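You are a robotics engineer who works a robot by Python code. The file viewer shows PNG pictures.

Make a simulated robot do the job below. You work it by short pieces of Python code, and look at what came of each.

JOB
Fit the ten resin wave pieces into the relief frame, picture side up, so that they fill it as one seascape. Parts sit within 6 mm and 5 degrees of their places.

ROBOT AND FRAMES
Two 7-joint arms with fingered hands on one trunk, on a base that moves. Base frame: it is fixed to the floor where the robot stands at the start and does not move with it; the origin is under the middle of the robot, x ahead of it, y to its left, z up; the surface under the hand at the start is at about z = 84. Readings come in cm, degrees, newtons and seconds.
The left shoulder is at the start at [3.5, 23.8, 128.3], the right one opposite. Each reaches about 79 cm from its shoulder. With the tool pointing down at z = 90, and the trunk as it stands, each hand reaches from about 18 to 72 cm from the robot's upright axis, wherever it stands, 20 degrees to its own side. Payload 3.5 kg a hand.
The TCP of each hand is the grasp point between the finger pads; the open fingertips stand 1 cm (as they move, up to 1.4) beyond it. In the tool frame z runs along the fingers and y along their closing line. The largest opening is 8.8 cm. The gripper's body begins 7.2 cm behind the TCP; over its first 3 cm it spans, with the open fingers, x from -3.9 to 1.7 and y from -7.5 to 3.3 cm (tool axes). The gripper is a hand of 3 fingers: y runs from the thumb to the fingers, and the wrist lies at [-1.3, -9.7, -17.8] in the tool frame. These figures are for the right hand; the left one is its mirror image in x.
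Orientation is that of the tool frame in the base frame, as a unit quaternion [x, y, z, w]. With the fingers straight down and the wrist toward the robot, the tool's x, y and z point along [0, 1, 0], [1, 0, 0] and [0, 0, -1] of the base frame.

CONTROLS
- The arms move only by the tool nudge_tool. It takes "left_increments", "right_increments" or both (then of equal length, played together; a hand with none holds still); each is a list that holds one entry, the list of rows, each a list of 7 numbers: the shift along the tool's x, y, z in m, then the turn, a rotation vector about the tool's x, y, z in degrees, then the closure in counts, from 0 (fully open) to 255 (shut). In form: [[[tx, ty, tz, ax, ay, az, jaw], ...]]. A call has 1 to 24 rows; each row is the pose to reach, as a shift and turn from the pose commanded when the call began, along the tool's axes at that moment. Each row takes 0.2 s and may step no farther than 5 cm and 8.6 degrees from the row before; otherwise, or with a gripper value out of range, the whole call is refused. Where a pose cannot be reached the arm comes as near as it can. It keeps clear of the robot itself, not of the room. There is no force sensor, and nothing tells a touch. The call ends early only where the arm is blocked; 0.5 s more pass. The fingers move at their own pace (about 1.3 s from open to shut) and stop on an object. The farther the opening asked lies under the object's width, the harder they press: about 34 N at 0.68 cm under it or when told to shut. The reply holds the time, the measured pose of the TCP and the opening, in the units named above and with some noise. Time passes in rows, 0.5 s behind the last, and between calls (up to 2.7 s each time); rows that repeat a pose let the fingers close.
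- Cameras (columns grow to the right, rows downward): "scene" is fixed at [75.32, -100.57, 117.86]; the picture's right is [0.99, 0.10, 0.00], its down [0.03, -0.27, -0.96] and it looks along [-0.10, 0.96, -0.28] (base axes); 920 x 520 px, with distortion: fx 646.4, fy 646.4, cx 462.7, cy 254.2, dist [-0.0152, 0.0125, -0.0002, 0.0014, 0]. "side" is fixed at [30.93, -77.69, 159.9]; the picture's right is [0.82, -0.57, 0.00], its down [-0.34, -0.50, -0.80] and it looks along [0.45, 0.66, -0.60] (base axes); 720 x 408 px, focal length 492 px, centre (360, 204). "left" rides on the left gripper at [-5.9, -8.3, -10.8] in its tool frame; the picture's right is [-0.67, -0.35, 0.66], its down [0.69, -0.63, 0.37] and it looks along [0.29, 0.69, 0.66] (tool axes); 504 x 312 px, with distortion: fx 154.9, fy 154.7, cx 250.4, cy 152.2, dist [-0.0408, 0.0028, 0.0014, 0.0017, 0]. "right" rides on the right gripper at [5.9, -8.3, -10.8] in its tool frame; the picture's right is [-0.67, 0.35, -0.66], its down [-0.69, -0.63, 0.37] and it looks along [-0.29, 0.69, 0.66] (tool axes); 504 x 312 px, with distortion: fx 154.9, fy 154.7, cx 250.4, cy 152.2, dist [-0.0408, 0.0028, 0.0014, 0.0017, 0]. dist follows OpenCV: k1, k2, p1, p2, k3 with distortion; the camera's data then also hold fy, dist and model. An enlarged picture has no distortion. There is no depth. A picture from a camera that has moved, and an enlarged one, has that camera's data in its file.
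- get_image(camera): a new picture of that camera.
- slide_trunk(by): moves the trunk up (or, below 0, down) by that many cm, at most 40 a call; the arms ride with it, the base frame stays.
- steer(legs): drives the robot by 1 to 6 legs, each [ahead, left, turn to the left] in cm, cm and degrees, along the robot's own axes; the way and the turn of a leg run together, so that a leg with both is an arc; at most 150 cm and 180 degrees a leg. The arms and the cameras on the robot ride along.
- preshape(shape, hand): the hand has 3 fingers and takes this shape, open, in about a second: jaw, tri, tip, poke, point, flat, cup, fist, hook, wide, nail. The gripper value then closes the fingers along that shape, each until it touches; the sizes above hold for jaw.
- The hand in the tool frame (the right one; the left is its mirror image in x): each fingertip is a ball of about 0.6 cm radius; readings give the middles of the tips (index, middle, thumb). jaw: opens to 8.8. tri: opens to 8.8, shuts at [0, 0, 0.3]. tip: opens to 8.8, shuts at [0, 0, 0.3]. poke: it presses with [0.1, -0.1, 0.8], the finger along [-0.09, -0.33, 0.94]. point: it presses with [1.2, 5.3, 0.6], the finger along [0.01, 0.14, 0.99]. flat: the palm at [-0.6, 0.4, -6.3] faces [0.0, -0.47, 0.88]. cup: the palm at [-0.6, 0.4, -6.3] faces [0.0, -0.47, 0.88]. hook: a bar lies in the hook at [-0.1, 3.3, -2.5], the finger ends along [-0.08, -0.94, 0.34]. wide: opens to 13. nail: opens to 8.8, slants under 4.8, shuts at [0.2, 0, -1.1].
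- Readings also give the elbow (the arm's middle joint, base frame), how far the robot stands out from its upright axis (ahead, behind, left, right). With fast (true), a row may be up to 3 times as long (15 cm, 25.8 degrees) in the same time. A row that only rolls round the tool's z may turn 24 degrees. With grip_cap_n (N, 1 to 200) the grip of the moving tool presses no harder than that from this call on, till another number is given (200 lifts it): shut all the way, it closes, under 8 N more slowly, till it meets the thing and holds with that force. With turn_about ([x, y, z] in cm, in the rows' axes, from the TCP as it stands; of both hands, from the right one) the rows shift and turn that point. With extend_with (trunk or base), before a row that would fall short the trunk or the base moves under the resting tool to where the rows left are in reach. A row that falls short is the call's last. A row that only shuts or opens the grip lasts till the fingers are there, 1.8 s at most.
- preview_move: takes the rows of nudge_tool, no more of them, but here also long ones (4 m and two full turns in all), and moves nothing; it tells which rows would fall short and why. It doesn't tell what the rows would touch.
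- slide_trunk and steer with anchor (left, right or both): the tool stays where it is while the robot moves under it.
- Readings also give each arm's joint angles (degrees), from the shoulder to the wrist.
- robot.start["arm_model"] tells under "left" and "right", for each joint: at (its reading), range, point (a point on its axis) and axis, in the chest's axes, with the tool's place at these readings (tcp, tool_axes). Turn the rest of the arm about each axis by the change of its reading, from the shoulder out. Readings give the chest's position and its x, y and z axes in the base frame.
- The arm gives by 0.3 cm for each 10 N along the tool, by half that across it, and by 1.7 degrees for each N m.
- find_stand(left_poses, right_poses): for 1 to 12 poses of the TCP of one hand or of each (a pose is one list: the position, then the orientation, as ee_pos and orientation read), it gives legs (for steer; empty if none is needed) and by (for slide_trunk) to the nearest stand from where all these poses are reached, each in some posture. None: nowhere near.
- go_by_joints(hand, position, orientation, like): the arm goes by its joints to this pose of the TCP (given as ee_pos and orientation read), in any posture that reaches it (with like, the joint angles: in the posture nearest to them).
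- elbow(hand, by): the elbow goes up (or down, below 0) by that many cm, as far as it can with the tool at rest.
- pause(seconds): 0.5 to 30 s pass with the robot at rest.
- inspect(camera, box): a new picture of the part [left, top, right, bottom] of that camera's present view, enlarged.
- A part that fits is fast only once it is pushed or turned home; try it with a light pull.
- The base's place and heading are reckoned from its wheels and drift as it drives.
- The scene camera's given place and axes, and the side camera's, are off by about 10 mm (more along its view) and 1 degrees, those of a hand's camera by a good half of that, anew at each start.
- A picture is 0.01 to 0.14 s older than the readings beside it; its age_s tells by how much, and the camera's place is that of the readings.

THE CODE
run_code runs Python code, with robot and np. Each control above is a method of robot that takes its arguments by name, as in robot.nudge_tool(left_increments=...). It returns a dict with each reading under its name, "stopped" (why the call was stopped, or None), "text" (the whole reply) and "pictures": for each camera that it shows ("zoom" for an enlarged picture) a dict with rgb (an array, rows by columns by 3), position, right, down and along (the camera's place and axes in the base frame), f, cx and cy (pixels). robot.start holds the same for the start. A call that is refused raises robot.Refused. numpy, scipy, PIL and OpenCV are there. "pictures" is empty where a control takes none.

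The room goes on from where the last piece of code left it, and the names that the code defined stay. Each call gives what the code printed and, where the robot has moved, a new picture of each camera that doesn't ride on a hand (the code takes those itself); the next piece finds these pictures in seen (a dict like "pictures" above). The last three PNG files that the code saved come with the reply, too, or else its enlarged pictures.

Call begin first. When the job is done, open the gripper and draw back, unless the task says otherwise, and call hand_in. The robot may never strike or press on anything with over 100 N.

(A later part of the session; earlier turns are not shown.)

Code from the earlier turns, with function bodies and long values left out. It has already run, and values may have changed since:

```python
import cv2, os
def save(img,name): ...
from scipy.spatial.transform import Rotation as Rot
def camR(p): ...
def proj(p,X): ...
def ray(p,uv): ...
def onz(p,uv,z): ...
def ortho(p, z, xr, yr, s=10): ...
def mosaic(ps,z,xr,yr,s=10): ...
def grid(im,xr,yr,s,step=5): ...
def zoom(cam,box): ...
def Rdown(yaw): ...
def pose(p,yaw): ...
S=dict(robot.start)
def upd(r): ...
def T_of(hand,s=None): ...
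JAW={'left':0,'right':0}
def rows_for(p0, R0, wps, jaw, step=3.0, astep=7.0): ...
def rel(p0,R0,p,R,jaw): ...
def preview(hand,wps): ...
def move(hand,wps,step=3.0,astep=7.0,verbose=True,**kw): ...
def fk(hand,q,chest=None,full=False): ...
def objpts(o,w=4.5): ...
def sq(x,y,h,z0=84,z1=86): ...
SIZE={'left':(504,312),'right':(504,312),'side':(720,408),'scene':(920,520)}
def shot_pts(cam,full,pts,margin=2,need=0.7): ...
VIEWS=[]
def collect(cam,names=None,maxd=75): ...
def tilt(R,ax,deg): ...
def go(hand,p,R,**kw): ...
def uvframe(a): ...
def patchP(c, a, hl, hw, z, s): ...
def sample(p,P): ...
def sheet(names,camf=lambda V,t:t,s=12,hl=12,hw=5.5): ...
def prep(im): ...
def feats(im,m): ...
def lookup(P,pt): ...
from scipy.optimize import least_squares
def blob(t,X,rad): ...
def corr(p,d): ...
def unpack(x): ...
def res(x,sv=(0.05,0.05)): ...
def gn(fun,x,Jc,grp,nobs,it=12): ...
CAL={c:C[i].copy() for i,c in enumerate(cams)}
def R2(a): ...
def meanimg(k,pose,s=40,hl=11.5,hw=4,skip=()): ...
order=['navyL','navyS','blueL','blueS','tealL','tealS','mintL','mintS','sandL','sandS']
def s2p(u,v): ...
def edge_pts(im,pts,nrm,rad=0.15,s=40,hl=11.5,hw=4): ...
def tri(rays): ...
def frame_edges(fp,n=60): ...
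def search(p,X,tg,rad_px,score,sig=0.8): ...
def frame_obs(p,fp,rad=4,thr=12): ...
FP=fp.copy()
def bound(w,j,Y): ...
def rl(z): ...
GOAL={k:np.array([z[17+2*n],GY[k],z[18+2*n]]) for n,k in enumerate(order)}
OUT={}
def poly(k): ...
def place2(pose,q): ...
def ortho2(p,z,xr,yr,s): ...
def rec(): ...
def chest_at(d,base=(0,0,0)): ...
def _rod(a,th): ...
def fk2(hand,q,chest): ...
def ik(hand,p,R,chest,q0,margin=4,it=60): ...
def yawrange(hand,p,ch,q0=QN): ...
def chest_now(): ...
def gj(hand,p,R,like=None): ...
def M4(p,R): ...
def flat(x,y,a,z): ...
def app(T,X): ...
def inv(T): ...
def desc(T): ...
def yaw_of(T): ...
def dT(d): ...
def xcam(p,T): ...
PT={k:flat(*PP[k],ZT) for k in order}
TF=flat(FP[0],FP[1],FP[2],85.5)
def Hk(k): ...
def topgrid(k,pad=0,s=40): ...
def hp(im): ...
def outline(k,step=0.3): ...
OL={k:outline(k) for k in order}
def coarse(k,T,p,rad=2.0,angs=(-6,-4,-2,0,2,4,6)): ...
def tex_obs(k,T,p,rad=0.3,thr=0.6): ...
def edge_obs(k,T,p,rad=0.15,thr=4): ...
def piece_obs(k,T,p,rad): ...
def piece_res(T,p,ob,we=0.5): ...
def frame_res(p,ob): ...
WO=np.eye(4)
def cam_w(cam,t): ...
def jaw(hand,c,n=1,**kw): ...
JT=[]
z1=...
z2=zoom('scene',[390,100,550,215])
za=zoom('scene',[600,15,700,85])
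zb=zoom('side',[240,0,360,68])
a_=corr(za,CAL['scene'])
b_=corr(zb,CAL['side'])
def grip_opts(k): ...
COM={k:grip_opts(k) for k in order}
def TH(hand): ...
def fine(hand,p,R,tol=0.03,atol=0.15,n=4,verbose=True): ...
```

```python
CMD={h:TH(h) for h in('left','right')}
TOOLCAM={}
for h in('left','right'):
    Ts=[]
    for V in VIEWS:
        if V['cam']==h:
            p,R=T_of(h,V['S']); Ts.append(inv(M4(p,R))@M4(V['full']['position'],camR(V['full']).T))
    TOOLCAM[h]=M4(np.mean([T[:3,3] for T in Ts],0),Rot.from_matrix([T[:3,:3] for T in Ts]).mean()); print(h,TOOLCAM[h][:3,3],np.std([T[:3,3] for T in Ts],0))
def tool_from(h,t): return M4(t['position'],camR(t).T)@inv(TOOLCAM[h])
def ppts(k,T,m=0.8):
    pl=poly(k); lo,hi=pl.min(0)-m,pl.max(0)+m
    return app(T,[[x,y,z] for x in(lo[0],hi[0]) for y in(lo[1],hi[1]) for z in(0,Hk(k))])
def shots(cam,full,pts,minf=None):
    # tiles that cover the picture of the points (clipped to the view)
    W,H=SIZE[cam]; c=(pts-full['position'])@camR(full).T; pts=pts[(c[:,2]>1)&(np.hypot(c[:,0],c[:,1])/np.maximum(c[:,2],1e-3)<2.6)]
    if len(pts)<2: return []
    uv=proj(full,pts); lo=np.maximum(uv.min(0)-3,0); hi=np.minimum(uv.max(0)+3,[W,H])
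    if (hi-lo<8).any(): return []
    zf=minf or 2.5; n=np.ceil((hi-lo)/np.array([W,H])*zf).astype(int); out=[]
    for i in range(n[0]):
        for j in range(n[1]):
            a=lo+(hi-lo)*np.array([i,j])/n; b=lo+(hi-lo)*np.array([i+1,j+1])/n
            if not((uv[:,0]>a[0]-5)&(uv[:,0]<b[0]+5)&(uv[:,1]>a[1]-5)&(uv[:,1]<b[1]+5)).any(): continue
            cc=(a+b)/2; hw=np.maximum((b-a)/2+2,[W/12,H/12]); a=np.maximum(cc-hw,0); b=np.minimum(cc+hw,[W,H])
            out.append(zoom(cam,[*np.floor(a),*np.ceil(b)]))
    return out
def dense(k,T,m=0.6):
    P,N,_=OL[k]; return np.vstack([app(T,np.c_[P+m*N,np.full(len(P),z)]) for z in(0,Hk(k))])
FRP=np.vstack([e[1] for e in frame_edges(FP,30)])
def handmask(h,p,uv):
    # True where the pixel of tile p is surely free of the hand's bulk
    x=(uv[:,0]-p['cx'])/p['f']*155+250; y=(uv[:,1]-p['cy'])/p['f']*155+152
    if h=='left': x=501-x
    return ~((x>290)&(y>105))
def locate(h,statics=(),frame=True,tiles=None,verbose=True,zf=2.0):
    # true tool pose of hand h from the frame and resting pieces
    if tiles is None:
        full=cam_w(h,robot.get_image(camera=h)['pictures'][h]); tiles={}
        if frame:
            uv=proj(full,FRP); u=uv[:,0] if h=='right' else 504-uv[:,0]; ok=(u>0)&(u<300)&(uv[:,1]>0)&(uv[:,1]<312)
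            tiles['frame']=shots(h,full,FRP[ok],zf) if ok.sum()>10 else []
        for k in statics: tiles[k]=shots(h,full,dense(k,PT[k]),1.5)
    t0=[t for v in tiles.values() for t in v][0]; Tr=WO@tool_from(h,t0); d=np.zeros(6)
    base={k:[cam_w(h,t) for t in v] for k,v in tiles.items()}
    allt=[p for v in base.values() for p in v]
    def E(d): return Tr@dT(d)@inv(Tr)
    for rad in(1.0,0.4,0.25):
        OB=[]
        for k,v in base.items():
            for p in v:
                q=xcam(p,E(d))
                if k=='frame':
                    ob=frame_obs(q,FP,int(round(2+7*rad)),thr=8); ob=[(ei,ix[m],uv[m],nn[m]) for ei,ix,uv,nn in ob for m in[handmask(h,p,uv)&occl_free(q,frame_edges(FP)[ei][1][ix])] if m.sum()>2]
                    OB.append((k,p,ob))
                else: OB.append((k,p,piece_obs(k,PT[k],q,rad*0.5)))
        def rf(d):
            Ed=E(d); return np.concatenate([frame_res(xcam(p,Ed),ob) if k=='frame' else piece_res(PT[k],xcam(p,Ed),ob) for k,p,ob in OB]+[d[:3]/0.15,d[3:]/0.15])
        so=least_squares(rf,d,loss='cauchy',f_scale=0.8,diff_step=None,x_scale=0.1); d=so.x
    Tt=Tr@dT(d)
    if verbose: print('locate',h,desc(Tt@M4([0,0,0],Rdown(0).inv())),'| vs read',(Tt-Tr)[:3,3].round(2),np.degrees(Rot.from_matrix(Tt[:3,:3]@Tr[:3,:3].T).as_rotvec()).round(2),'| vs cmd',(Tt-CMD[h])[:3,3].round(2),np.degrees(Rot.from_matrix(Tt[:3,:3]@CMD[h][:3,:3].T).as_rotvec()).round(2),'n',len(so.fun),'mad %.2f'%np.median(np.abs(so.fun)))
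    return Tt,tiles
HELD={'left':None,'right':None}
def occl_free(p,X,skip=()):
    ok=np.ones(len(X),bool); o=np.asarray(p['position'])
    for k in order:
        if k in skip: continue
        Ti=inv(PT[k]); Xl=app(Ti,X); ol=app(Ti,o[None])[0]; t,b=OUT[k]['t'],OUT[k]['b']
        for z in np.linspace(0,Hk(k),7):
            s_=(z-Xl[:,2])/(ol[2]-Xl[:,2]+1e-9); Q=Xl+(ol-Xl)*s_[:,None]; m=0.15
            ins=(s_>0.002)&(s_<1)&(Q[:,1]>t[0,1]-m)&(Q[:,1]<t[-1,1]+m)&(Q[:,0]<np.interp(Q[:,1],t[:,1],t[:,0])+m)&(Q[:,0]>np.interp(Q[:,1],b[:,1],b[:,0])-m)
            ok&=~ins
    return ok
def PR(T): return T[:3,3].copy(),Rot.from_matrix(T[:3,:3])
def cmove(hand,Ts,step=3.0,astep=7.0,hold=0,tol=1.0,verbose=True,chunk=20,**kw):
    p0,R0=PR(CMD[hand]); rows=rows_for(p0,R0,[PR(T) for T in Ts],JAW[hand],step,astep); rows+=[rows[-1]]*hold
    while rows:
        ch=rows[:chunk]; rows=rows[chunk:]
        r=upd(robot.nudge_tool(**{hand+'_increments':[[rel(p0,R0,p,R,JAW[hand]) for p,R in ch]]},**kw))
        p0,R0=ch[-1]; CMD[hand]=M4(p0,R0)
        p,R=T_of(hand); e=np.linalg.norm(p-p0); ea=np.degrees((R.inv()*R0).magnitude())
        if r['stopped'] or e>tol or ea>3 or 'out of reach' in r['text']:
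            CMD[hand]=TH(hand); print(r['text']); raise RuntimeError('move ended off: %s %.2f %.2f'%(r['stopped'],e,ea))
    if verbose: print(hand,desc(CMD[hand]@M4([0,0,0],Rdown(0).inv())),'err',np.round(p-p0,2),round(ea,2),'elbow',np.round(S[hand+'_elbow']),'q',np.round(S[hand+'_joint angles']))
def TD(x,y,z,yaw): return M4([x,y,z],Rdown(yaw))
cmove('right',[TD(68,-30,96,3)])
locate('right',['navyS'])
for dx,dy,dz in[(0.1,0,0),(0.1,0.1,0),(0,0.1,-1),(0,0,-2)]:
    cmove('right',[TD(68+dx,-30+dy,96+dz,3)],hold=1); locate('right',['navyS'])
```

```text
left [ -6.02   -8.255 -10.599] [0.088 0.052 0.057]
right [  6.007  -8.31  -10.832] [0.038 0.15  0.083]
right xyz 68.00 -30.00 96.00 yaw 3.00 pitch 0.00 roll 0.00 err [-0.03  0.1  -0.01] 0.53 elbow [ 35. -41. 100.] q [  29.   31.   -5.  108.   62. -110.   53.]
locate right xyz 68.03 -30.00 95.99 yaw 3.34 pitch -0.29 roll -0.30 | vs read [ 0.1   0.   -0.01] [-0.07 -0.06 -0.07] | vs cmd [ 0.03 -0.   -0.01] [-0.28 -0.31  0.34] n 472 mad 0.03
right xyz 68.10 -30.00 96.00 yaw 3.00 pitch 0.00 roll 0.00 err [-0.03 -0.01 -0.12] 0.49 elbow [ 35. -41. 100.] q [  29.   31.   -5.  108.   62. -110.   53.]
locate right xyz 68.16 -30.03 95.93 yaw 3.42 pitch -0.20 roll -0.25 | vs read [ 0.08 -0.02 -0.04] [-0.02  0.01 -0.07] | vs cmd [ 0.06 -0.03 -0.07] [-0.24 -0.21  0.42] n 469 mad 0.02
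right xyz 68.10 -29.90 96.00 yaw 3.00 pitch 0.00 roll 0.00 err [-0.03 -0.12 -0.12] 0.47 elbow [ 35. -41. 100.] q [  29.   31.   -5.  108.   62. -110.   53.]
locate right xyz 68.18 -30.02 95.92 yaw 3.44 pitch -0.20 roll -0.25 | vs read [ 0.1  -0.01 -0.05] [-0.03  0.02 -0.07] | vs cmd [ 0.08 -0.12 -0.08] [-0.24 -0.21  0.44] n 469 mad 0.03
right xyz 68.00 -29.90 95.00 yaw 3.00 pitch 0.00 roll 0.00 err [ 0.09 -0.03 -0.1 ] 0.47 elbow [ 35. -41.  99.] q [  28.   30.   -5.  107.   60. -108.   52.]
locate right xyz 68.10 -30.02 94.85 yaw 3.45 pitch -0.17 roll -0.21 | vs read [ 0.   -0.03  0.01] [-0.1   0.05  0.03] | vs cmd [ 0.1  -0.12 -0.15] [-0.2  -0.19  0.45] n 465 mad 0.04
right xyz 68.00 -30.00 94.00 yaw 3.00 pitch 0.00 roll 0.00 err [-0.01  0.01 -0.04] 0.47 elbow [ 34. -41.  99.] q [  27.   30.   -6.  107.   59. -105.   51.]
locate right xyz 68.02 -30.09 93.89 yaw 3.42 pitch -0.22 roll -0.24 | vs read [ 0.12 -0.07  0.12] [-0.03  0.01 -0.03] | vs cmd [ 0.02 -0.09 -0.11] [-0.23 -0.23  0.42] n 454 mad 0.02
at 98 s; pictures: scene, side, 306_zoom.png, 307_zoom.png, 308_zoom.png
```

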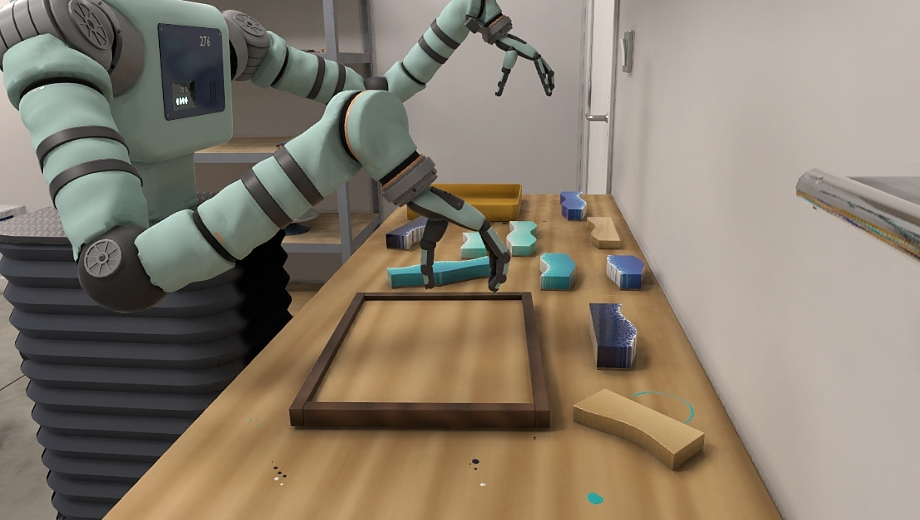

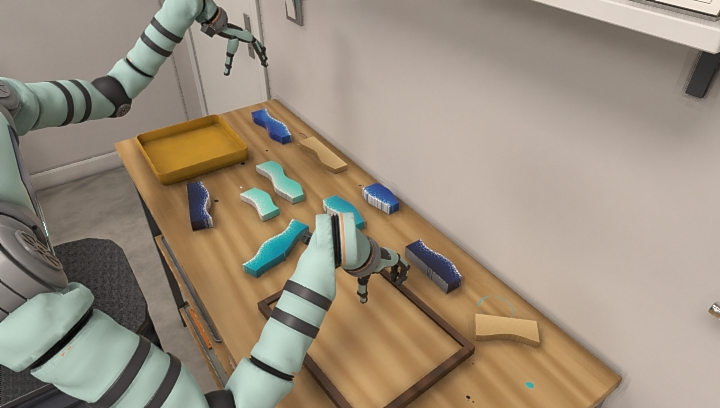

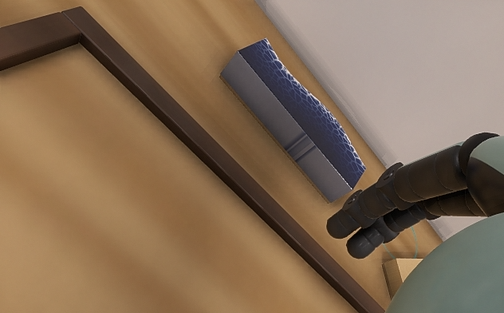

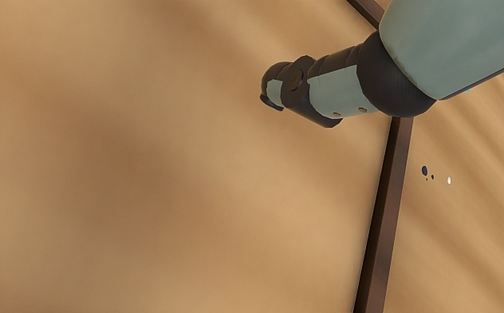

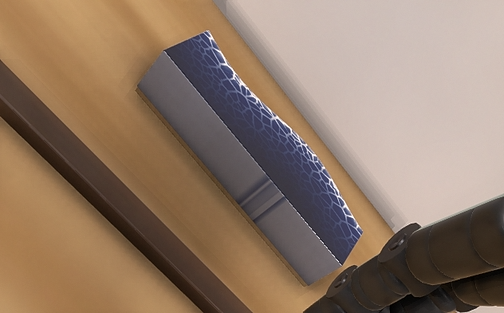

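```python
TOOLCAM['right'][:3,3]=[5.94,-8.29,-10.78]; TOOLCAM['left'][:3,3]=[-5.94,-8.29,-10.78]
def sync(h):
    t=robot.get_image(camera=h)['pictures'][h]; CMD[h]=tool_from(h,t); return t
GY_={'navyL':-1.0,'navyS':1.0,'blueL':-1.0,'blueS':0.7,'tealL':-0.7,'tealS':0.2,'mintL':0.4,'mintS':0.6,'sandL':-0.7,'sandS':0.5}
def grasp(k,flip=False,depth=0.85,dy=None):
    t,b=OUT[k]['t'],OUT[k]['b']; Y=COM[k][1]+(GY_[k] if dy is None else dy)
    st=np.interp(Y,t[:,1],np.gradient(t[:,0],t[:,1])); sb=np.interp(Y,b[:,1],np.gradient(b[:,0],b[:,1]))
    a=-np.degrees(np.arctan(st)+np.arctan(sb))/2; xt,xb=np.interp(Y,t[:,1],t[:,0]),np.interp(Y,b[:,1],b[:,0])
    return TD((xt+xb)/2,Y,Hk(k)-depth+0.3,a+(180 if flip else 0)),(xt-xb)*np.cos(np.radians(a))
def cnt(op): return float(np.clip(255*(1-op/8.8),0,255))
def up(T,dz): T=T.copy(); T[2,3]+=dz; return T
def prev(h,Ts):
    p0,R0=PR(CMD[h]); rows=[rel(p0,R0,*PR(T),JAW[h]) for T in Ts]
    t=robot.preview_move(**{h+'_increments':[rows]})['text']; ok=t.startswith('every row')
    if not ok: print(t)
    return ok
def trunk_d(): return -35.1-S['trunk travel left (down, up)'][0]
def trunk(d,anchor='both'):
    kw={'anchor':anchor} if anchor else {}
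    r=upd(robot.slide_trunk(by=float(d-trunk_d()),**kw))
    for h in CMD: sync(h)
    print('trunk',round(trunk_d(),1),r['stopped'],[l for l in r['text'].split('\n') if 'reach' in l],'L',S['left_ee_pos'],np.round(S['left_elbow']),'R',S['right_ee_pos'],np.round(S['right_elbow']))
sync('right'); sync('left')
cmove('right',[TD(78,-42,98,35)])
trunk(-25)
G,w=grasp('sandS',True); Tg=PT['sandS']@G; print(desc(Tg@inv(TD(0,0,0,0))),w)
print(prev('right',[up(Tg,6),Tg]))
```

```text
right xyz 78.00 -42.00 98.00 yaw 35.00 pitch 0.00 roll 0.00 err [ 0.1  -0.02  0.12] 0.41 elbow [ 43. -42. 110.] q [ 52.  41.   2.  54.  87. -96. -13.]
trunk -25.0 None [] L [73.84, 33.81, 111.96] [ 49.  42. 106.] R [78.12, -42.15, 98.13] [ 49. -48.  97.]
xyz 86.33 -45.08 85.25 yaw 47.70 pitch 0.00 roll 0.00 3.8023436605225975
True
at 103 s; pictures: scene, side
```

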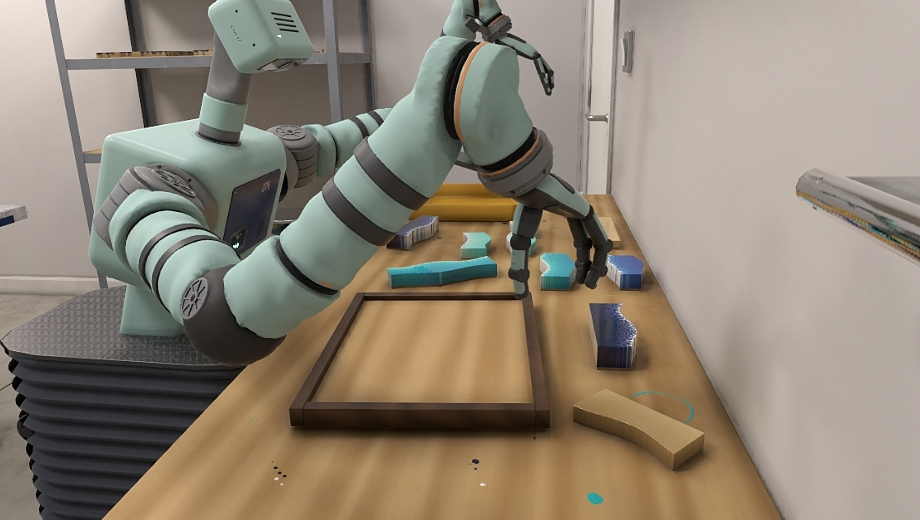

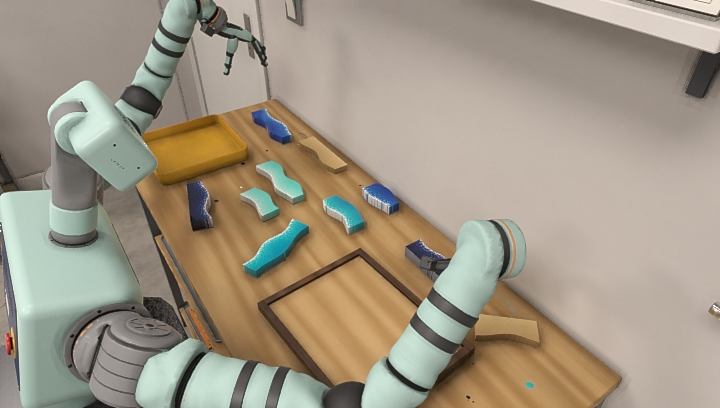

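```python
def elbow(h,by):
    r=upd(robot.elbow(hand=h,by=float(by))); print('elbow',h,r['stopped'],S[h+'_elbow'],np.round(S[h+'_joint angles']))
def measure(k,T0,cams,dof='flat',coarse_rad=0,hand_T=None,show=None,verbose=True,angs=(-4,-2,0,2,4)):
    ps=[]
    for c in cams:
        raw=robot.get_image(camera=c)['pictures'][c] if c in('left','right') else robot.start['pictures'][c]
        full=cam_w(c,raw); Ec=np.eye(4)
        if hand_T is not None and c in hand_T: Ec=hand_T[c]@inv(WO@tool_from(c,raw)); full=xcam(full,Ec)
        ps+=[(c,xcam(cam_w(c,t),Ec)) for t in shots(c,full,dense(k,T0,0.6+coarse_rad*0.6),1.6 if c in('left','right') else 2)]
    T=fit_piece(k,T0,ps,dof,coarse_rad,verbose,angs)
    if show: overlay([p for c,p in ps],{k:T},show)
    return T
def fit_piece(k,T0,ps,dof='flat',coarse_rad=0,verbose=True,angs=(-4,-2,0,2,4)):
    T=T0; sc=0
    if coarse_rad: sc,T=max([coarse(k,T0,p,coarse_rad,angs) for c,p in ps],key=lambda a:a[0])
    for rad in(0.4,0.2,0.12):
        OB=[]
        for c,p in ps:
            X,uv,Xe,uve,nn=piece_obs(k,T,p,rad)
            if len(Xe):
                m=occl_free(p,app(T,Xe),skip=(k,)); m&=handmask(c,p,uve) if c in('left','right') else True; Xe,uve,nn=Xe[m],uve[m],nn[m]
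            OB.append((p,(X,uv,Xe,uve,nn)))
        Tc=T
        def mk(d): return Tc@dT(np.r_[d[0],d[1],0,0,0,d[2]] if dof=='flat' else d)
        def rf(d): return np.concatenate([piece_res(mk(d),p,ob) for p,ob in OB]+[d*(0.3 if dof=='flat' else np.array([1,1,1,.3,.3,.3]))])
        so=least_squares(rf,np.zeros(3 if dof=='flat' else 6),loss='cauchy',f_scale=0.7,x_scale=0.1); T=mk(so.x)
    if verbose: print(k,desc(T),'| coarse %.2f'%sc,'n',[(len(ob[0]),len(ob[2])) for p,ob in OB],'mad %.2f'%np.median(np.abs(so.fun)),'moved',(T-T0)[:3,3].round(2))
    return T
def overlay(ps,poses,name,frame=False):
    ims=[]
    for p in ps:
        im=np.ascontiguousarray(p['rgb']).copy(); sc=700/im.shape[1]; im=cv2.resize(im,(700,433 if im.shape[1]==504 else 396),interpolation=cv2.INTER_CUBIC); sy=im.shape[0]/p['rgb'].shape[0]
        pts=[app(T,np.c_[OL[k][0],np.full(len(OL[k][0]),Hk(k))])[::2] for k,T in poses.items()]
        if frame: pts+=[e[1] for e in frame_edges(FP,40) if e[0]!='if']
        for X in pts:
            for u,v in proj(p,X):
                if 0<u<2000 and 0<v<2000: cv2.circle(im,(int((u*sc-.5)*16),int((v*sy-.5)*16)),16,(255,0,0),-1,cv2.LINE_AA,4)
        ims.append(np.vstack([im,np.zeros((433-im.shape[0],700,3),np.uint8)]))
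    if len(ims)>1 and len(ims)%2: ims.append(ims[0]*0)
    save(ims[0] if len(ims)==1 else np.vstack([np.hstack(ims[i:i+2]) for i in range(0,len(ims),2)]),name)
elbow('right',5)
JAW['right']=cnt(6.0)
cmove('right',[up(Tg,10),up(Tg,4)],step=2,hold=1)
Tm=measure('sandS',PT['sandS'],['right'],coarse_rad=0.8,show='a.png')
```

```text
elbow right None [46.18, -51.25, 101.54] [  76.   77.  -19.   76.  126. -106.   15.]
clock: 105.7
left_ee_pos: [74.1, 33.77, 111.85]
left_orientation: [0.708, 0.707, 0.0, 0.001]
left_opening: 8.79
left_shape: jaw
left_fingertips: [[-0.5, 4.83, 0.24], [0.87, 5.0, 0.35], [0.02, -4.95, 0.09]]
left_joint angles: [94.4, 71.4, -12.2, 83.7, 127.1, -148.6, 81.3]
left_elbow: [49.39, 41.82, 106.49]
right_ee_pos: [86.1, -45.02, 95.31]
right_orientation: [0.368, 0.93, -0.001, 0.001]
right_opening: 6.02
right_shape: jaw
right_fingertips: [[0.48, 3.62, 0.32], [-0.9, 3.59, 0.47], [0.04, -3.78, 0.21]]
right_joint angles: [106.9, 54.1, -24.9, 10.3, 111.6, -111.2, -29.5]
right_elbow: [54.88, -40.12, 108.19]
right hand out of reach, approached as far as the arm can: row 5 (row 5: the arm is stretched; short by 0.5 cm and 0.0 degrees)
right joints allow a turn about the tool's z of: [0.0, 0.0]
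trunk travel left (down, up): [-10.1, 35.3]
robot x, y, heading: [15.62, -3.06, -0.2]
stands out: [75.8, 25.9, 52.6, 55.3]
chest position: [22.76, -2.95, 101.24]
chest axes: [[0.9463, -0.0014, -0.3232], [0.0016, 1.0, 0.0002], [0.3232, -0.0007, 0.9463]]
Traceback (most recent call last):
  File "code30", line 44, in <module>
    cmove('right',[up(Tg,10),up(Tg,4)],step=2,hold=1)
    ~~~~~^^^^^^^^^^^^^^^^^^^^^^^^^^^^^^^^^^^^^^^^^^^^
  File "code28", line 83, in cmove
    CMD[hand]=TH(hand); print(r['text']); raise RuntimeError('move ended off: %s %.2f %.2f'%(r['stopped'],e,ea))
                                          ^^^^^^^^^^^^^^^^^^^^^^^^^^^^^^^^^^^^^^^^^^^^^^^^^^^^^^^^^^^^^^^^^^^^^^
RuntimeError: move ended off: None 6.06 0.89
at 106 s; pictures: scene, side
```

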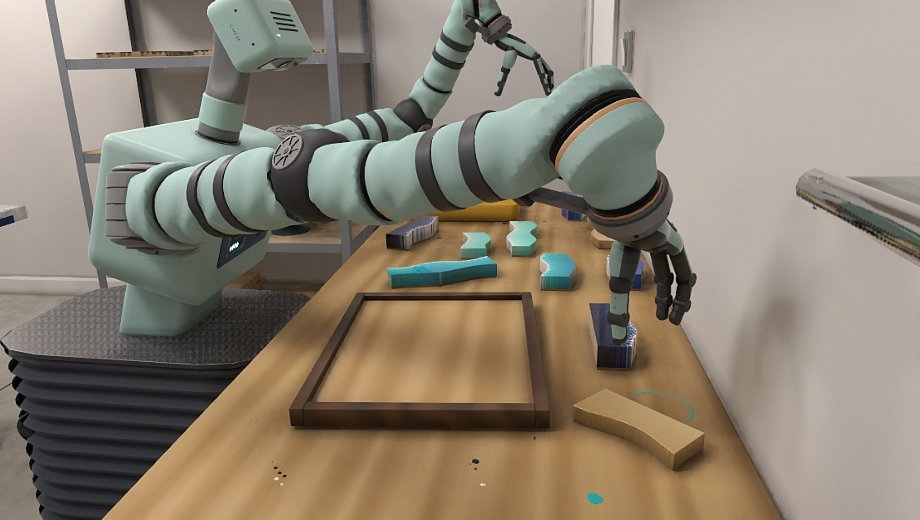

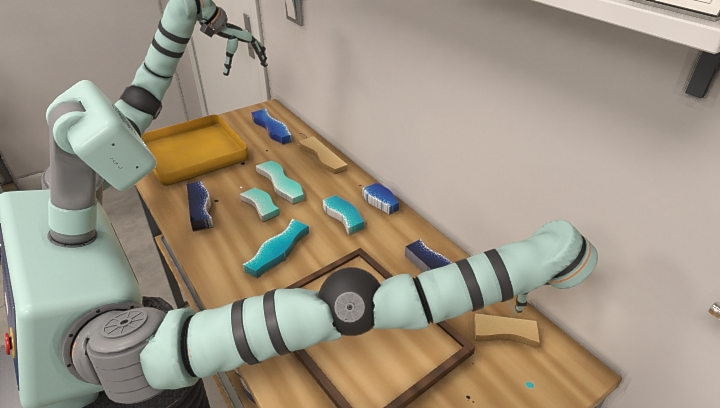

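```python
sync('right')
cmove('right',[up(Tg,6)],step=2,hold=1); sync('right')
cmove('right',[up(Tg,4)],step=2,hold=1); sync('right')
Tm=measure('sandS',PT['sandS'],['right'],coarse_rad=0.8,show='a.png')
```

```text
right xyz 86.33 -45.08 91.25 yaw 47.70 pitch 0.00 roll 0.00 err [-0.11 -0.12 -0.06] 0.33 elbow [ 54. -43. 103.] q [  95.   57.  -23.   25.  116. -109.  -26.]
right xyz 86.33 -45.08 89.25 yaw 47.70 pitch 0.00 roll 0.00 err [-0.15  0.12 -0.19] 0.38 elbow [ 53. -44. 101.] q [  89.   58.  -22.   32.  116. -107.  -24.]
sandS xyz 85.80 -45.27 84.00 yaw -134.45 pitch 0.00 roll 0.00 | coarse 0.77 n [(0, 86)] mad 0.27 moved [ 0.13 -0.05  0.  ]
at 108 s; pictures: scene, side, a.png
```

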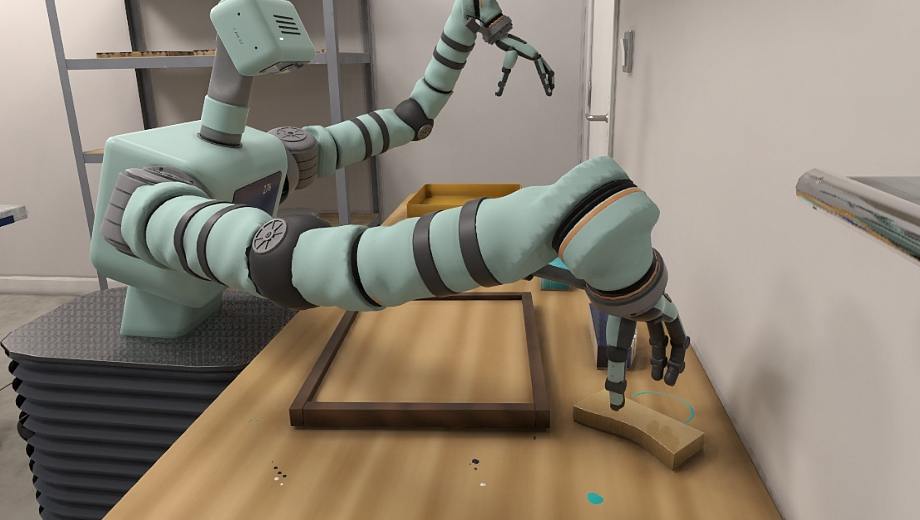

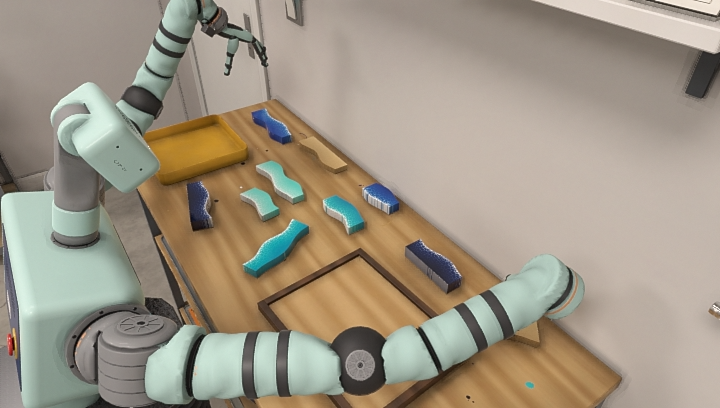

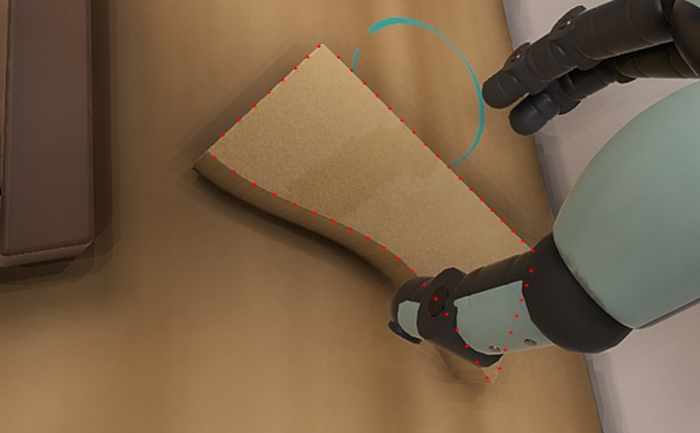

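```python
Tg=Tm@G
cmove('right',[up(Tg,1.5),Tg],step=1,hold=1)
z1=zoom('scene',[560,350,720,470])
r=jaw('right',255,2,grip_cap_n=15); print(S['right_opening'],S['right_fingertips'])
cmove('right',[up(Tg,1),up(Tg,4)],step=1,hold=1); print(S['right_opening'],S['right_fingertips'])
z2=zoom('scene',[560,320,720,470]); save(np.vstack([z1['rgb'],z2['rgb']]),'z1.png')
t=sync('right')
Th=measure('sandS',CMD['right']@inv(G),['right','scene'],dof='full',coarse_rad=0.6,show='a.png')
print(desc(inv(Th)@CMD['right']@inv(TD(0,0,0,0))),'|',desc(G@inv(TD(0,0,0,0))))
```

```text
right xyz 86.46 -45.13 85.25 yaw 47.32 pitch 0.00 roll 0.00 err [ 0.03 -0.19  0.  ] 0.51 elbow [ 53. -44.  99.] q [  86.   56.  -21.   30.  114. -102.  -29.]
3.3 [[0.62, 2.19, 0.31], [-0.96, 2.2, 0.32], [-0.01, -2.35, 0.19]]
right xyz 86.46 -45.13 89.25 yaw 47.32 pitch 0.00 roll 0.00 err [-0.01 -0.06 -0.01] 0.47 elbow [ 54. -43. 102.] q [  92.   57.  -21.   28.  115. -107.  -26.]
3.26 [[0.62, 2.19, 0.31], [-0.86, 2.14, 0.33], [-0.01, -2.35, 0.19]]
sandS xyz 85.34 -45.45 88.07 yaw -135.92 pitch -0.24 roll 0.34 | coarse 0.48 n [(0, 62), (0, 70)] mad 0.22 moved [-0.25 -0.06 -0.11]
xyz -0.79 0.51 1.36 yaw -177.07 pitch -0.26 roll 0.62 | xyz -0.56 0.38 1.25 yaw -178.22 pitch 0.00 roll 0.00
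at 113 s; pictures: scene, side, z1.png, a.png
```

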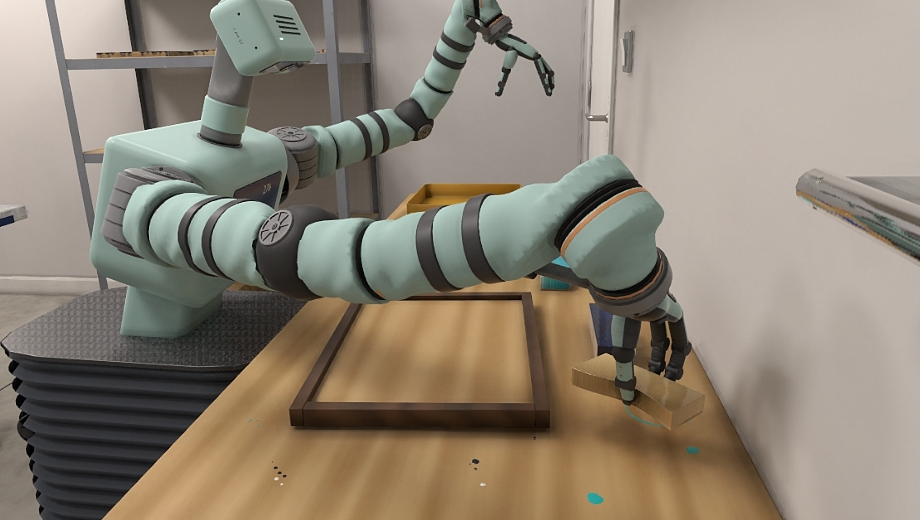

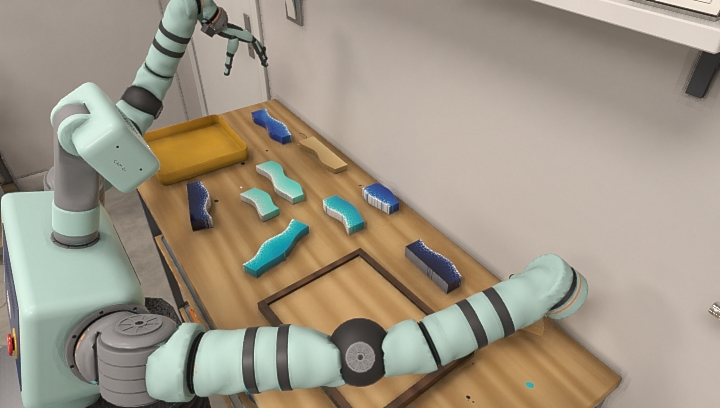

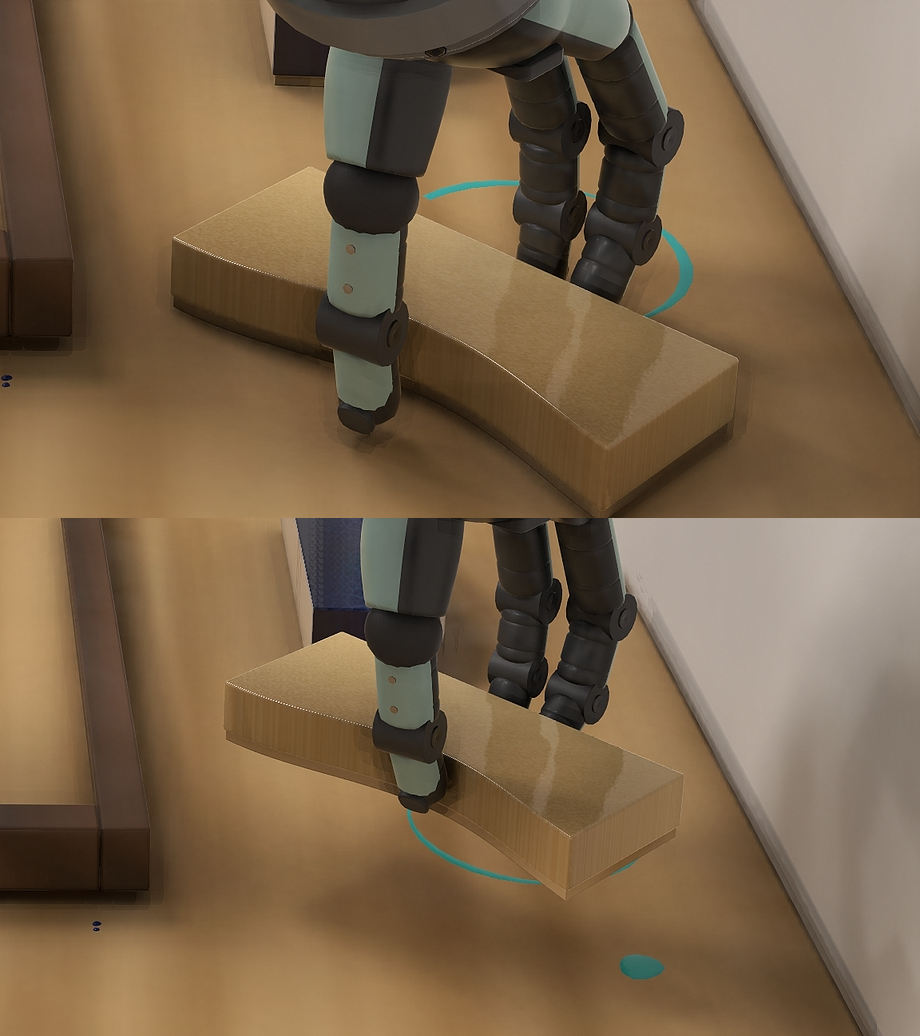

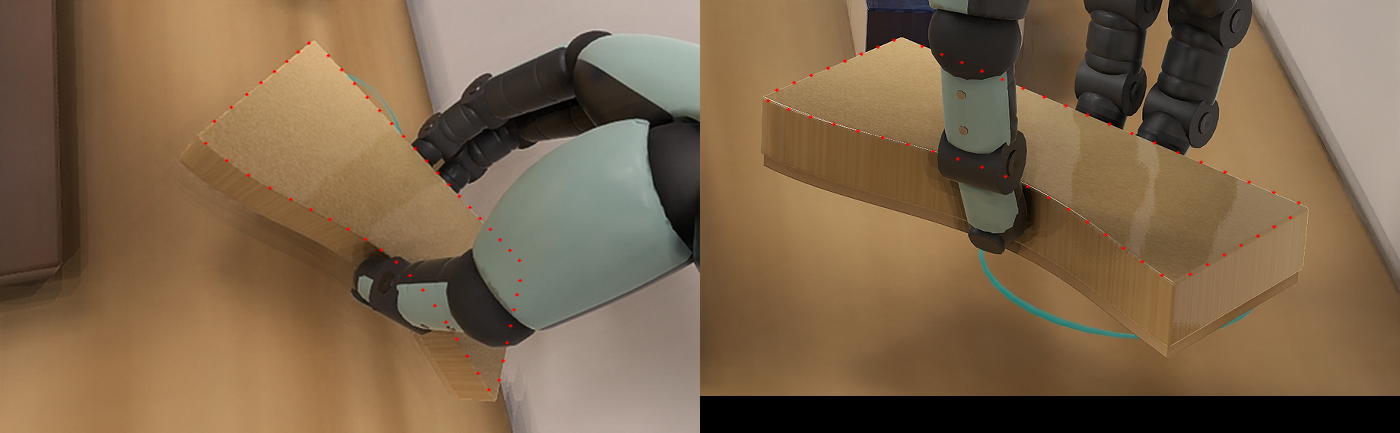

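```python
HELD['right']=('sandS',inv(CMD['right'])@Th)
cmove('right',[TD(83,-42,93,47),TD(77,-36,97,47)],step=2)
trunk(-13,anchor=None)
cmove('right',[TD(66,-30,98,60)]); sync('left'); cmove('left',[TD(64,32,106,0)])
trunk(-1)
print(prev('right',[TD(64,-30,92,90),TD(64,-30,92,120),TD(64,-30,86.8,120)]))
print(prev('right',[TD(64,-30,92,0),TD(64,-30,92,-60),TD(64,-30,86.8,-60)]))
print(S['right_opening'])
```

```text
right xyz 77.00 -36.00 97.00 yaw 47.00 pitch 0.00 roll 0.00 err [ 0.15  0.08 -0.19] 0.27 elbow [ 47. -51. 100.] q [  76.   73.  -21.   82.  129. -106.   12.]
trunk -13.0 None [] L [74.38, 33.75, 123.74] [ 43.  42. 123.] R [77.32, -35.99, 108.66] [ 45. -47. 115.]
right xyz 66.00 -30.00 98.00 yaw 60.00 pitch 0.00 roll 0.00 err [-0.15  0.08  0.11] 0.61 elbow [ 37. -53. 109.] q [ 47.  71. -24. 104. 121. -85.  -0.]
left xyz 64.00 32.00 106.00 yaw 0.00 pitch 0.00 roll -0.00 err [ 0.09 -0.06  0.05] 0.0 elbow [ 30.  49. 121.] q [ 60. 100. -38. 119. 103. -78.  66.]
trunk -1.0 None [] L [64.07, 31.97, 105.99] [ 31.  49. 126.] R [65.91, -30.03, 97.99] [ 35. -49. 114.]
True
True
3.23
at 124 s; pictures: scene, side
```

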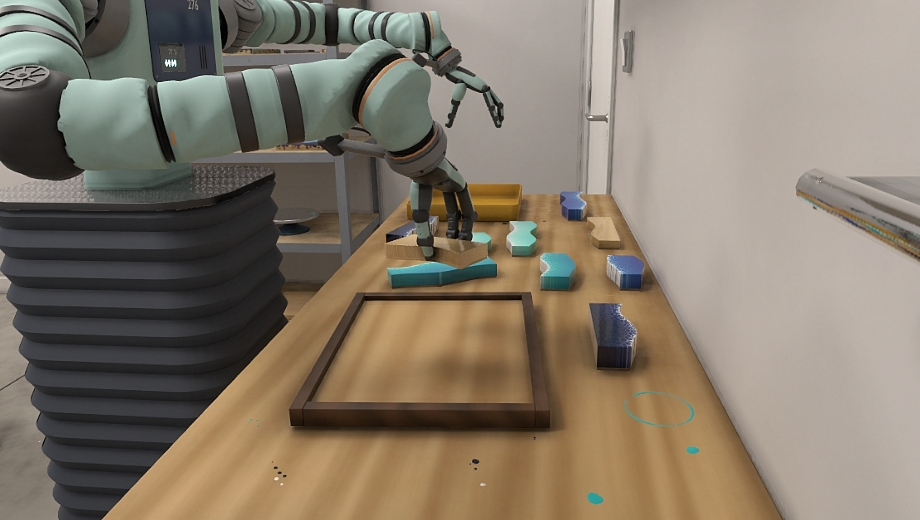

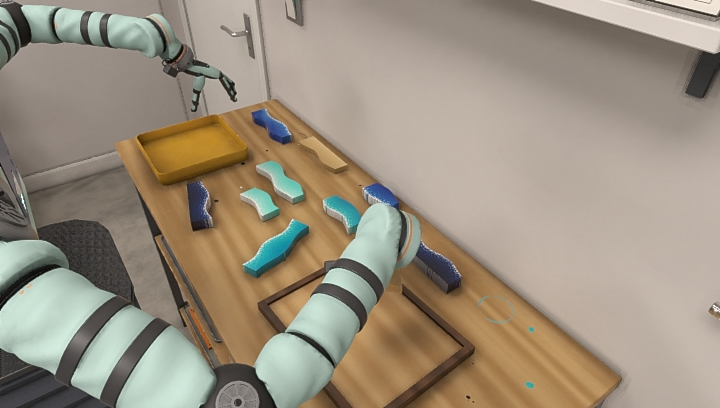

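```python
def survey(h,mov,statics=(),fixed=('scene',),frame=True,coarse_rad=0.6,show=None,verbose=True,angs=(-4,-2,0,2,4),handsee=True):
    """mov: {name:(T0,'flat'|'full')}; gives the true tool pose and the pieces' poses"""
    tiles=[]; Tr=np.eye(4)
    if h:
        raw=robot.get_image(camera=h)['pictures'][h]; full=cam_w(h,raw); Tr=WO@tool_from(h,raw)
        if frame:
            uv=proj(full,FRP); u=uv[:,0] if h=='right' else 504-uv[:,0]; ok=(u>0)&(u<300)&(uv[:,1]>0)&(uv[:,1]<312)
            if ok.sum()>10: tiles+=[(h,'frame',cam_w(h,t)) for t in shots(h,full,FRP[ok],2.0)]
        for k in statics: tiles+=[(h,k,cam_w(h,t)) for t in shots(h,full,dense(k,PT[k]),1.4)]
        if handsee:
            for k,(T0,_) in mov.items(): tiles+=[(h,k,cam_w(h,t)) for t in shots(h,full,dense(k,T0,0.5+coarse_rad*.6),1.6)]
    for c in fixed:
        full=cam_w(c,robot.start['pictures'][c])
        for k,(T0,_) in mov.items(): tiles+=[(c,k,cam_w(c,t)) for t in shots(c,full,dense(k,T0,0.5+coarse_rad*.6),2.5)]
    names=list(mov); Tk={k:mov[k][0] for k in names}; cs={}
    if coarse_rad:
        for k in names:
            cand=[coarse(k,Tk[k],p,coarse_rad,angs) for c,kk,p in tiles if kk==k]
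            if cand:
                cs[k],Tn=max(cand,key=lambda a:a[0])
                if cs[k]>0.25: Tk[k]=Tn
    Th=Tr
    for rad in(0.45,0.3,0.18,0.12):
        for k in names: PT[k]=Tk[k]
        E=Th@inv(Tr); OB=[]
        for c,k,p in tiles:
            q=xcam(p,E) if c==h else p
            if k=='frame':
                FEd=frame_edges(FP); ob=frame_obs(q,FP,int(round(2+14*rad)),thr=8)
                ob=[(FEd[ei][1][ix[m]],uv[m],nn[m]) for ei,ix,uv,nn in ob for m in[handmask(h,p,uv)&occl_free(q,FEd[ei][1][ix])] if m.sum()>2]
                if ob: OB.append((c,k,p,(np.zeros((0,3)),np.zeros((0,2)),*[np.vstack(a) for a in zip(*ob)])))
            else:
                X,uv,Xe,uve,nn=piece_obs(k,PT[k],q,rad)
                if len(Xe):
                    m=occl_free(q,app(PT[k],Xe),skip=(k,)); m&=handmask(c,p,uve) if c==h else True; Xe,uve,nn=Xe[m],uve[m],nn[m]
                OB.append((c,k,p,(X,uv,Xe,uve,nn)))
        Tc=dict(Tk); Thc=Th
        def mk(x):
            out={}
            for i,k in enumerate(names):
                d=x[6+6*i:12+6*i]; out[k]=Tc[k]@dT(d*np.array([1,1,0,0,0,1]) if mov[k][1]=='flat' else d)
            return Thc@dT(x[:6]),out
        def parts(x):
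            Thh,o=mk(x); E=Thh@inv(Tr)
            return [piece_res(np.eye(4) if k=='frame' else o.get(k,PT[k]),xcam(p,E) if c==h else p,ob) for c,k,p,ob in OB]
        def rf(x):
            D=inv(Tr)@mk(x)[0]
            return np.concatenate(parts(x)+[D[:3,3]/0.1,np.degrees(Rot.from_matrix(D[:3,:3]).as_rotvec())/0.1,x[6:]*np.tile([1,1,1,.3,.3,.3],len(names))])
        x=np.zeros(6+6*len(names))
        for it in range(8):
            r0=rf(x); Jm=np.stack([(rf(x+1e-4*e)-r0)/1e-4 for e in np.eye(len(x))],1); npri=len(x)
            sg=max(0.7,rad*6); w=1/np.sqrt(1+(r0/sg)**2); w[-npri:]=1
            dx=np.linalg.lstsq(Jm*w[:,None],-r0*w,rcond=None)[0]; x+=dx
            if np.abs(dx).max()<2e-3: break
        Th,Tk=mk(x)
    for k in names: PT[k]=Tk[k]
    pr=parts(x)
    if verbose:
        if h: print(' hand',desc(Th@inv(TD(0,0,0,0))),'| true-read',(Th-Tr)[:3,3].round(2),np.degrees(Rot.from_matrix(Th[:3,:3]@Tr[:3,:3].T).as_rotvec()).round(2))
        for k in names: print(' ',k,desc(Tk[k]),'| coarse %.2f'%cs.get(k,0),'| off goal',offgoal(k,Tk[k]))
        print('  obs',' '.join('%s/%s:%d+%d(%.2f)'%(c[:2],k,len(ob[0]),len(ob[2]),np.median(np.abs(r)) if len(r) else 0) for (c,k,p,ob),r in zip(OB,pr)))
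    if show:
        E=Th@inv(Tr); overlay([xcam(p,E) if c==h else p for c,k,p in tiles if k in names],Tk,show,frame=frame)
    return Th,Tr,Tk
def goalT(k,dx=0,dy=0,dz=0): return TF@flat(GOAL[k][0]+dx,GOAL[k][1]+dy,GOAL[k][2],dz)
def offgoal(k,T):
    D=inv(TF)@T; return np.round([D[0,3]-GOAL[k][0],D[1,3]-GOAL[k][1],D[2,3],(yaw_of(D)-GOAL[k][2]+180)%360-180],2)
def held_pose(h): return WO@CMD[h]@HELD[h][1]
def look_held(h,statics=(),fixed=('scene',),show=None,frame=True,coarse_rad=0.6):
    k=HELD[h][0]; sync(h); Th,Tr,Tk=survey(h,{k:(held_pose(h),'full')},statics,fixed,frame,coarse_rad,show)
    HELD[h]=(k,inv(Th)@Tk[k]); ERR[h]=Th@inv(inv(WO)@Tr); return Tk[k]
ERR={'left':np.eye(4),'right':np.eye(4)}
def tool_for(h,Tp): return inv(ERR[h])@Tp@inv(HELD[h][1])
def release(h,op,lift=5):
    k=HELD[h][0]; jaw(h,cnt(op),2); print('released',S[h+'_opening']); HELD[h]=None
    cmove(h,[up(CMD[h],1),up(CMD[h],lift)],step=1.5,hold=1)
cmove('right',[TD(64,-30,93,90),TD(64,-30,90,120)],step=2,hold=1)
T=look_held('right',show='a.png')
```

```text
right xyz 64.00 -30.00 90.00 yaw 120.00 pitch 0.00 roll 0.00 err [-0.12 -0.19 -0.1 ] 0.5 elbow [ 41. -42. 113.] q [  48.   40.  -37.   54.  132. -117.  -68.]
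 hand xyz 63.58 -29.98 89.96 yaw 119.91 pitch 0.20 roll 0.23 | true-read [-0.26 -0.05 -0.04] [-0.06 -0.08  0.09]
  sandS xyz 63.66 -30.87 88.58 yaw -63.48 pitch -0.71 roll 3.44 | coarse 0.50 | off goal [  8.16   8.05   3.08 -66.78]
  obs ri/frame:0+40(0.23) ri/frame:0+118(0.24) ri/frame:0+11(0.05) ri/sandS:0+65(0.47) sc/sandS:0+76(0.17)
at 126 s; pictures: scene, side, a.png
```

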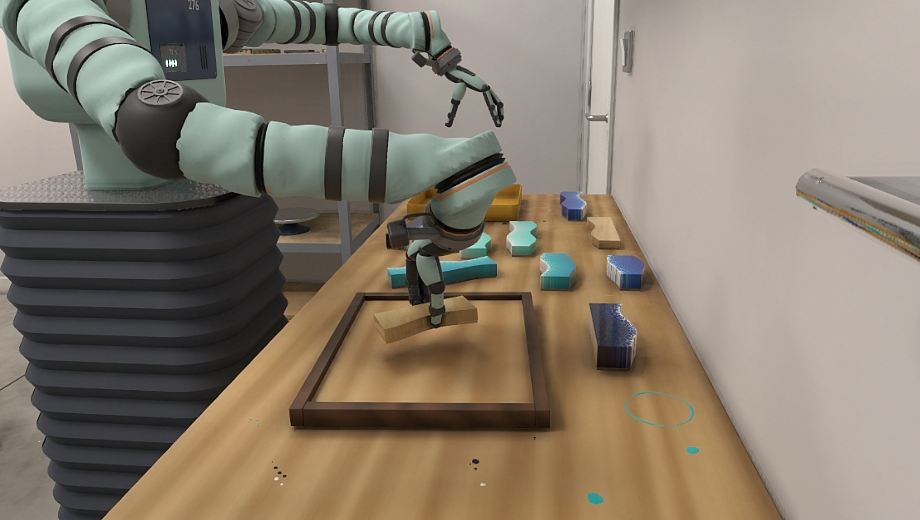

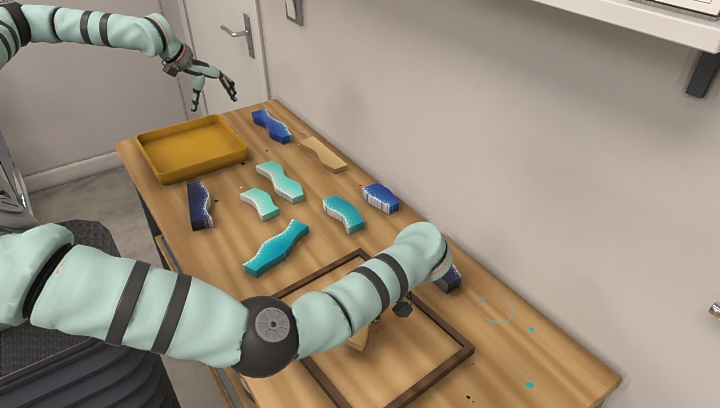

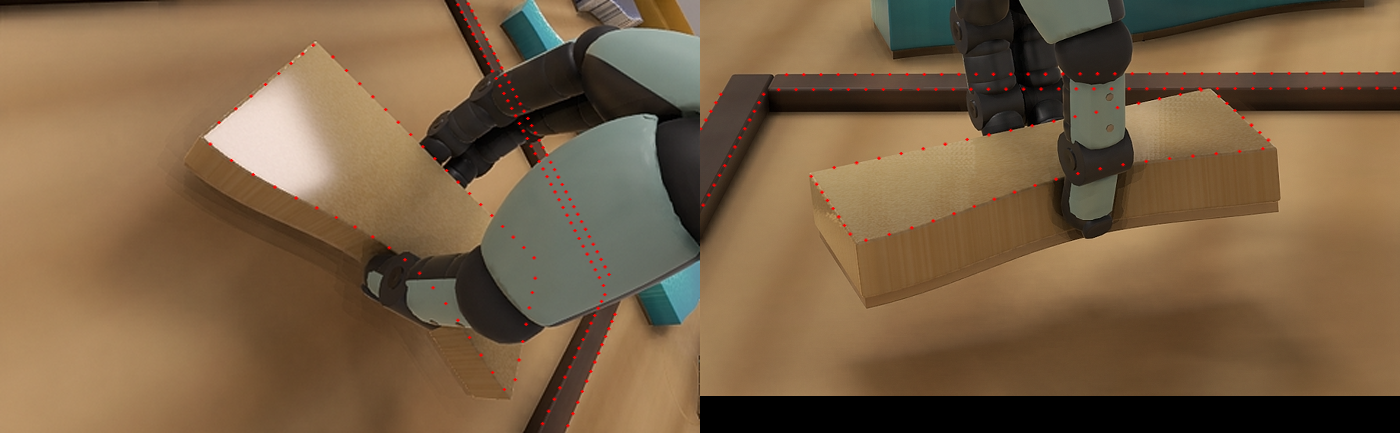

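```python
def setdown(h,x,y,yaw,z,op=None,statics=(),fixed=('scene',),frame=True,relook=True,lift=6,show=None):
    k=HELD[h][0]; Tp=flat(x,y,yaw,z)
    cmove(h,[tool_for(h,up(Tp,1.2))],step=1.5,hold=1)
    if relook: look_held(h,statics,fixed,frame=frame,show=show)
    cmove(h,[tool_for(h,up(Tp,0.4)),tool_for(h,up(Tp,0.0))],step=0.6,hold=1)
    release(h,op or S[h+'_opening']+2.2,lift); PT[k]=Tp
setdown('right',64,-30.5,-62,85.5)
cmove('right',[TD(64,-30,95,90),TD(64,-30,95,0),TD(64,-30,93,-60)],step=2,hold=1)
Th,Tr,Tk=survey('right',{'sandS':(PT['sandS'],'flat')},show='a.png')
```

```text
right xyz 64.24 -29.53 88.10 yaw 121.27 pitch -0.80 roll 3.66 err [ 0.13 -0.22 -0.04] 0.17 elbow [ 44. -38. 113.] q [  53.   34.  -39.   41.  131. -121.  -72.]
 hand xyz 64.11 -29.59 88.12 yaw 121.66 pitch -0.70 roll 3.50 | true-read [-0.36 -0.02 -0.03] [-0.01 -0.12  0.09]
  sandS xyz 64.14 -30.53 86.76 yaw -62.05 pitch 0.19 roll -0.13 | coarse 0.66 | off goal [  8.67   8.36   1.26 -65.35]
  obs ri/frame:0+49(0.20) ri/frame:0+117(0.22) ri/sandS:0+67(0.37) sc/sandS:0+66(0.15)
right xyz 64.31 -29.54 86.89 yaw 121.62 pitch -0.57 roll 3.48 err [ 0.01 -0.19 -0.06] 0.37 elbow [ 44. -38. 113.] q [  53.   33.  -39.   38.  129. -119.  -75.]
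released 5.3
right xyz 64.31 -29.54 92.89 yaw 121.62 pitch -0.57 roll 3.48 err [-0.17 -0.05  0.1 ] 0.37 elbow [ 43. -41. 114.] q [  53.   40.  -39.   52.  138. -125.  -62.]
right xyz 64.00 -30.00 93.00 yaw -60.00 pitch 0.00 roll 0.00 err [-0.06 -0.13 -0.18] 0.2 elbow [ 34. -36. 102.] q [  27.   22.  -20.   99.   46. -140.  132.]
 hand xyz 63.88 -30.43 92.85 yaw -60.07 pitch 0.14 roll 0.13 | true-read [ 0.04 -0.34 -0.  ] [ 0.17  0.05 -0.01]
  sandS xyz 64.08 -30.65 85.50 yaw -61.70 pitch 0.00 roll 0.00 | coarse 0.91 | off goal [  8.59   8.24   0.   -65.01]
  obs ri/frame:0+48(0.24) ri/frame:0+134(0.21) ri/frame:0+44(0.22) ri/sandS:0+91(0.35) sc/sandS:0+94(0.21)
at 139 s; pictures: scene, side, a.png
```

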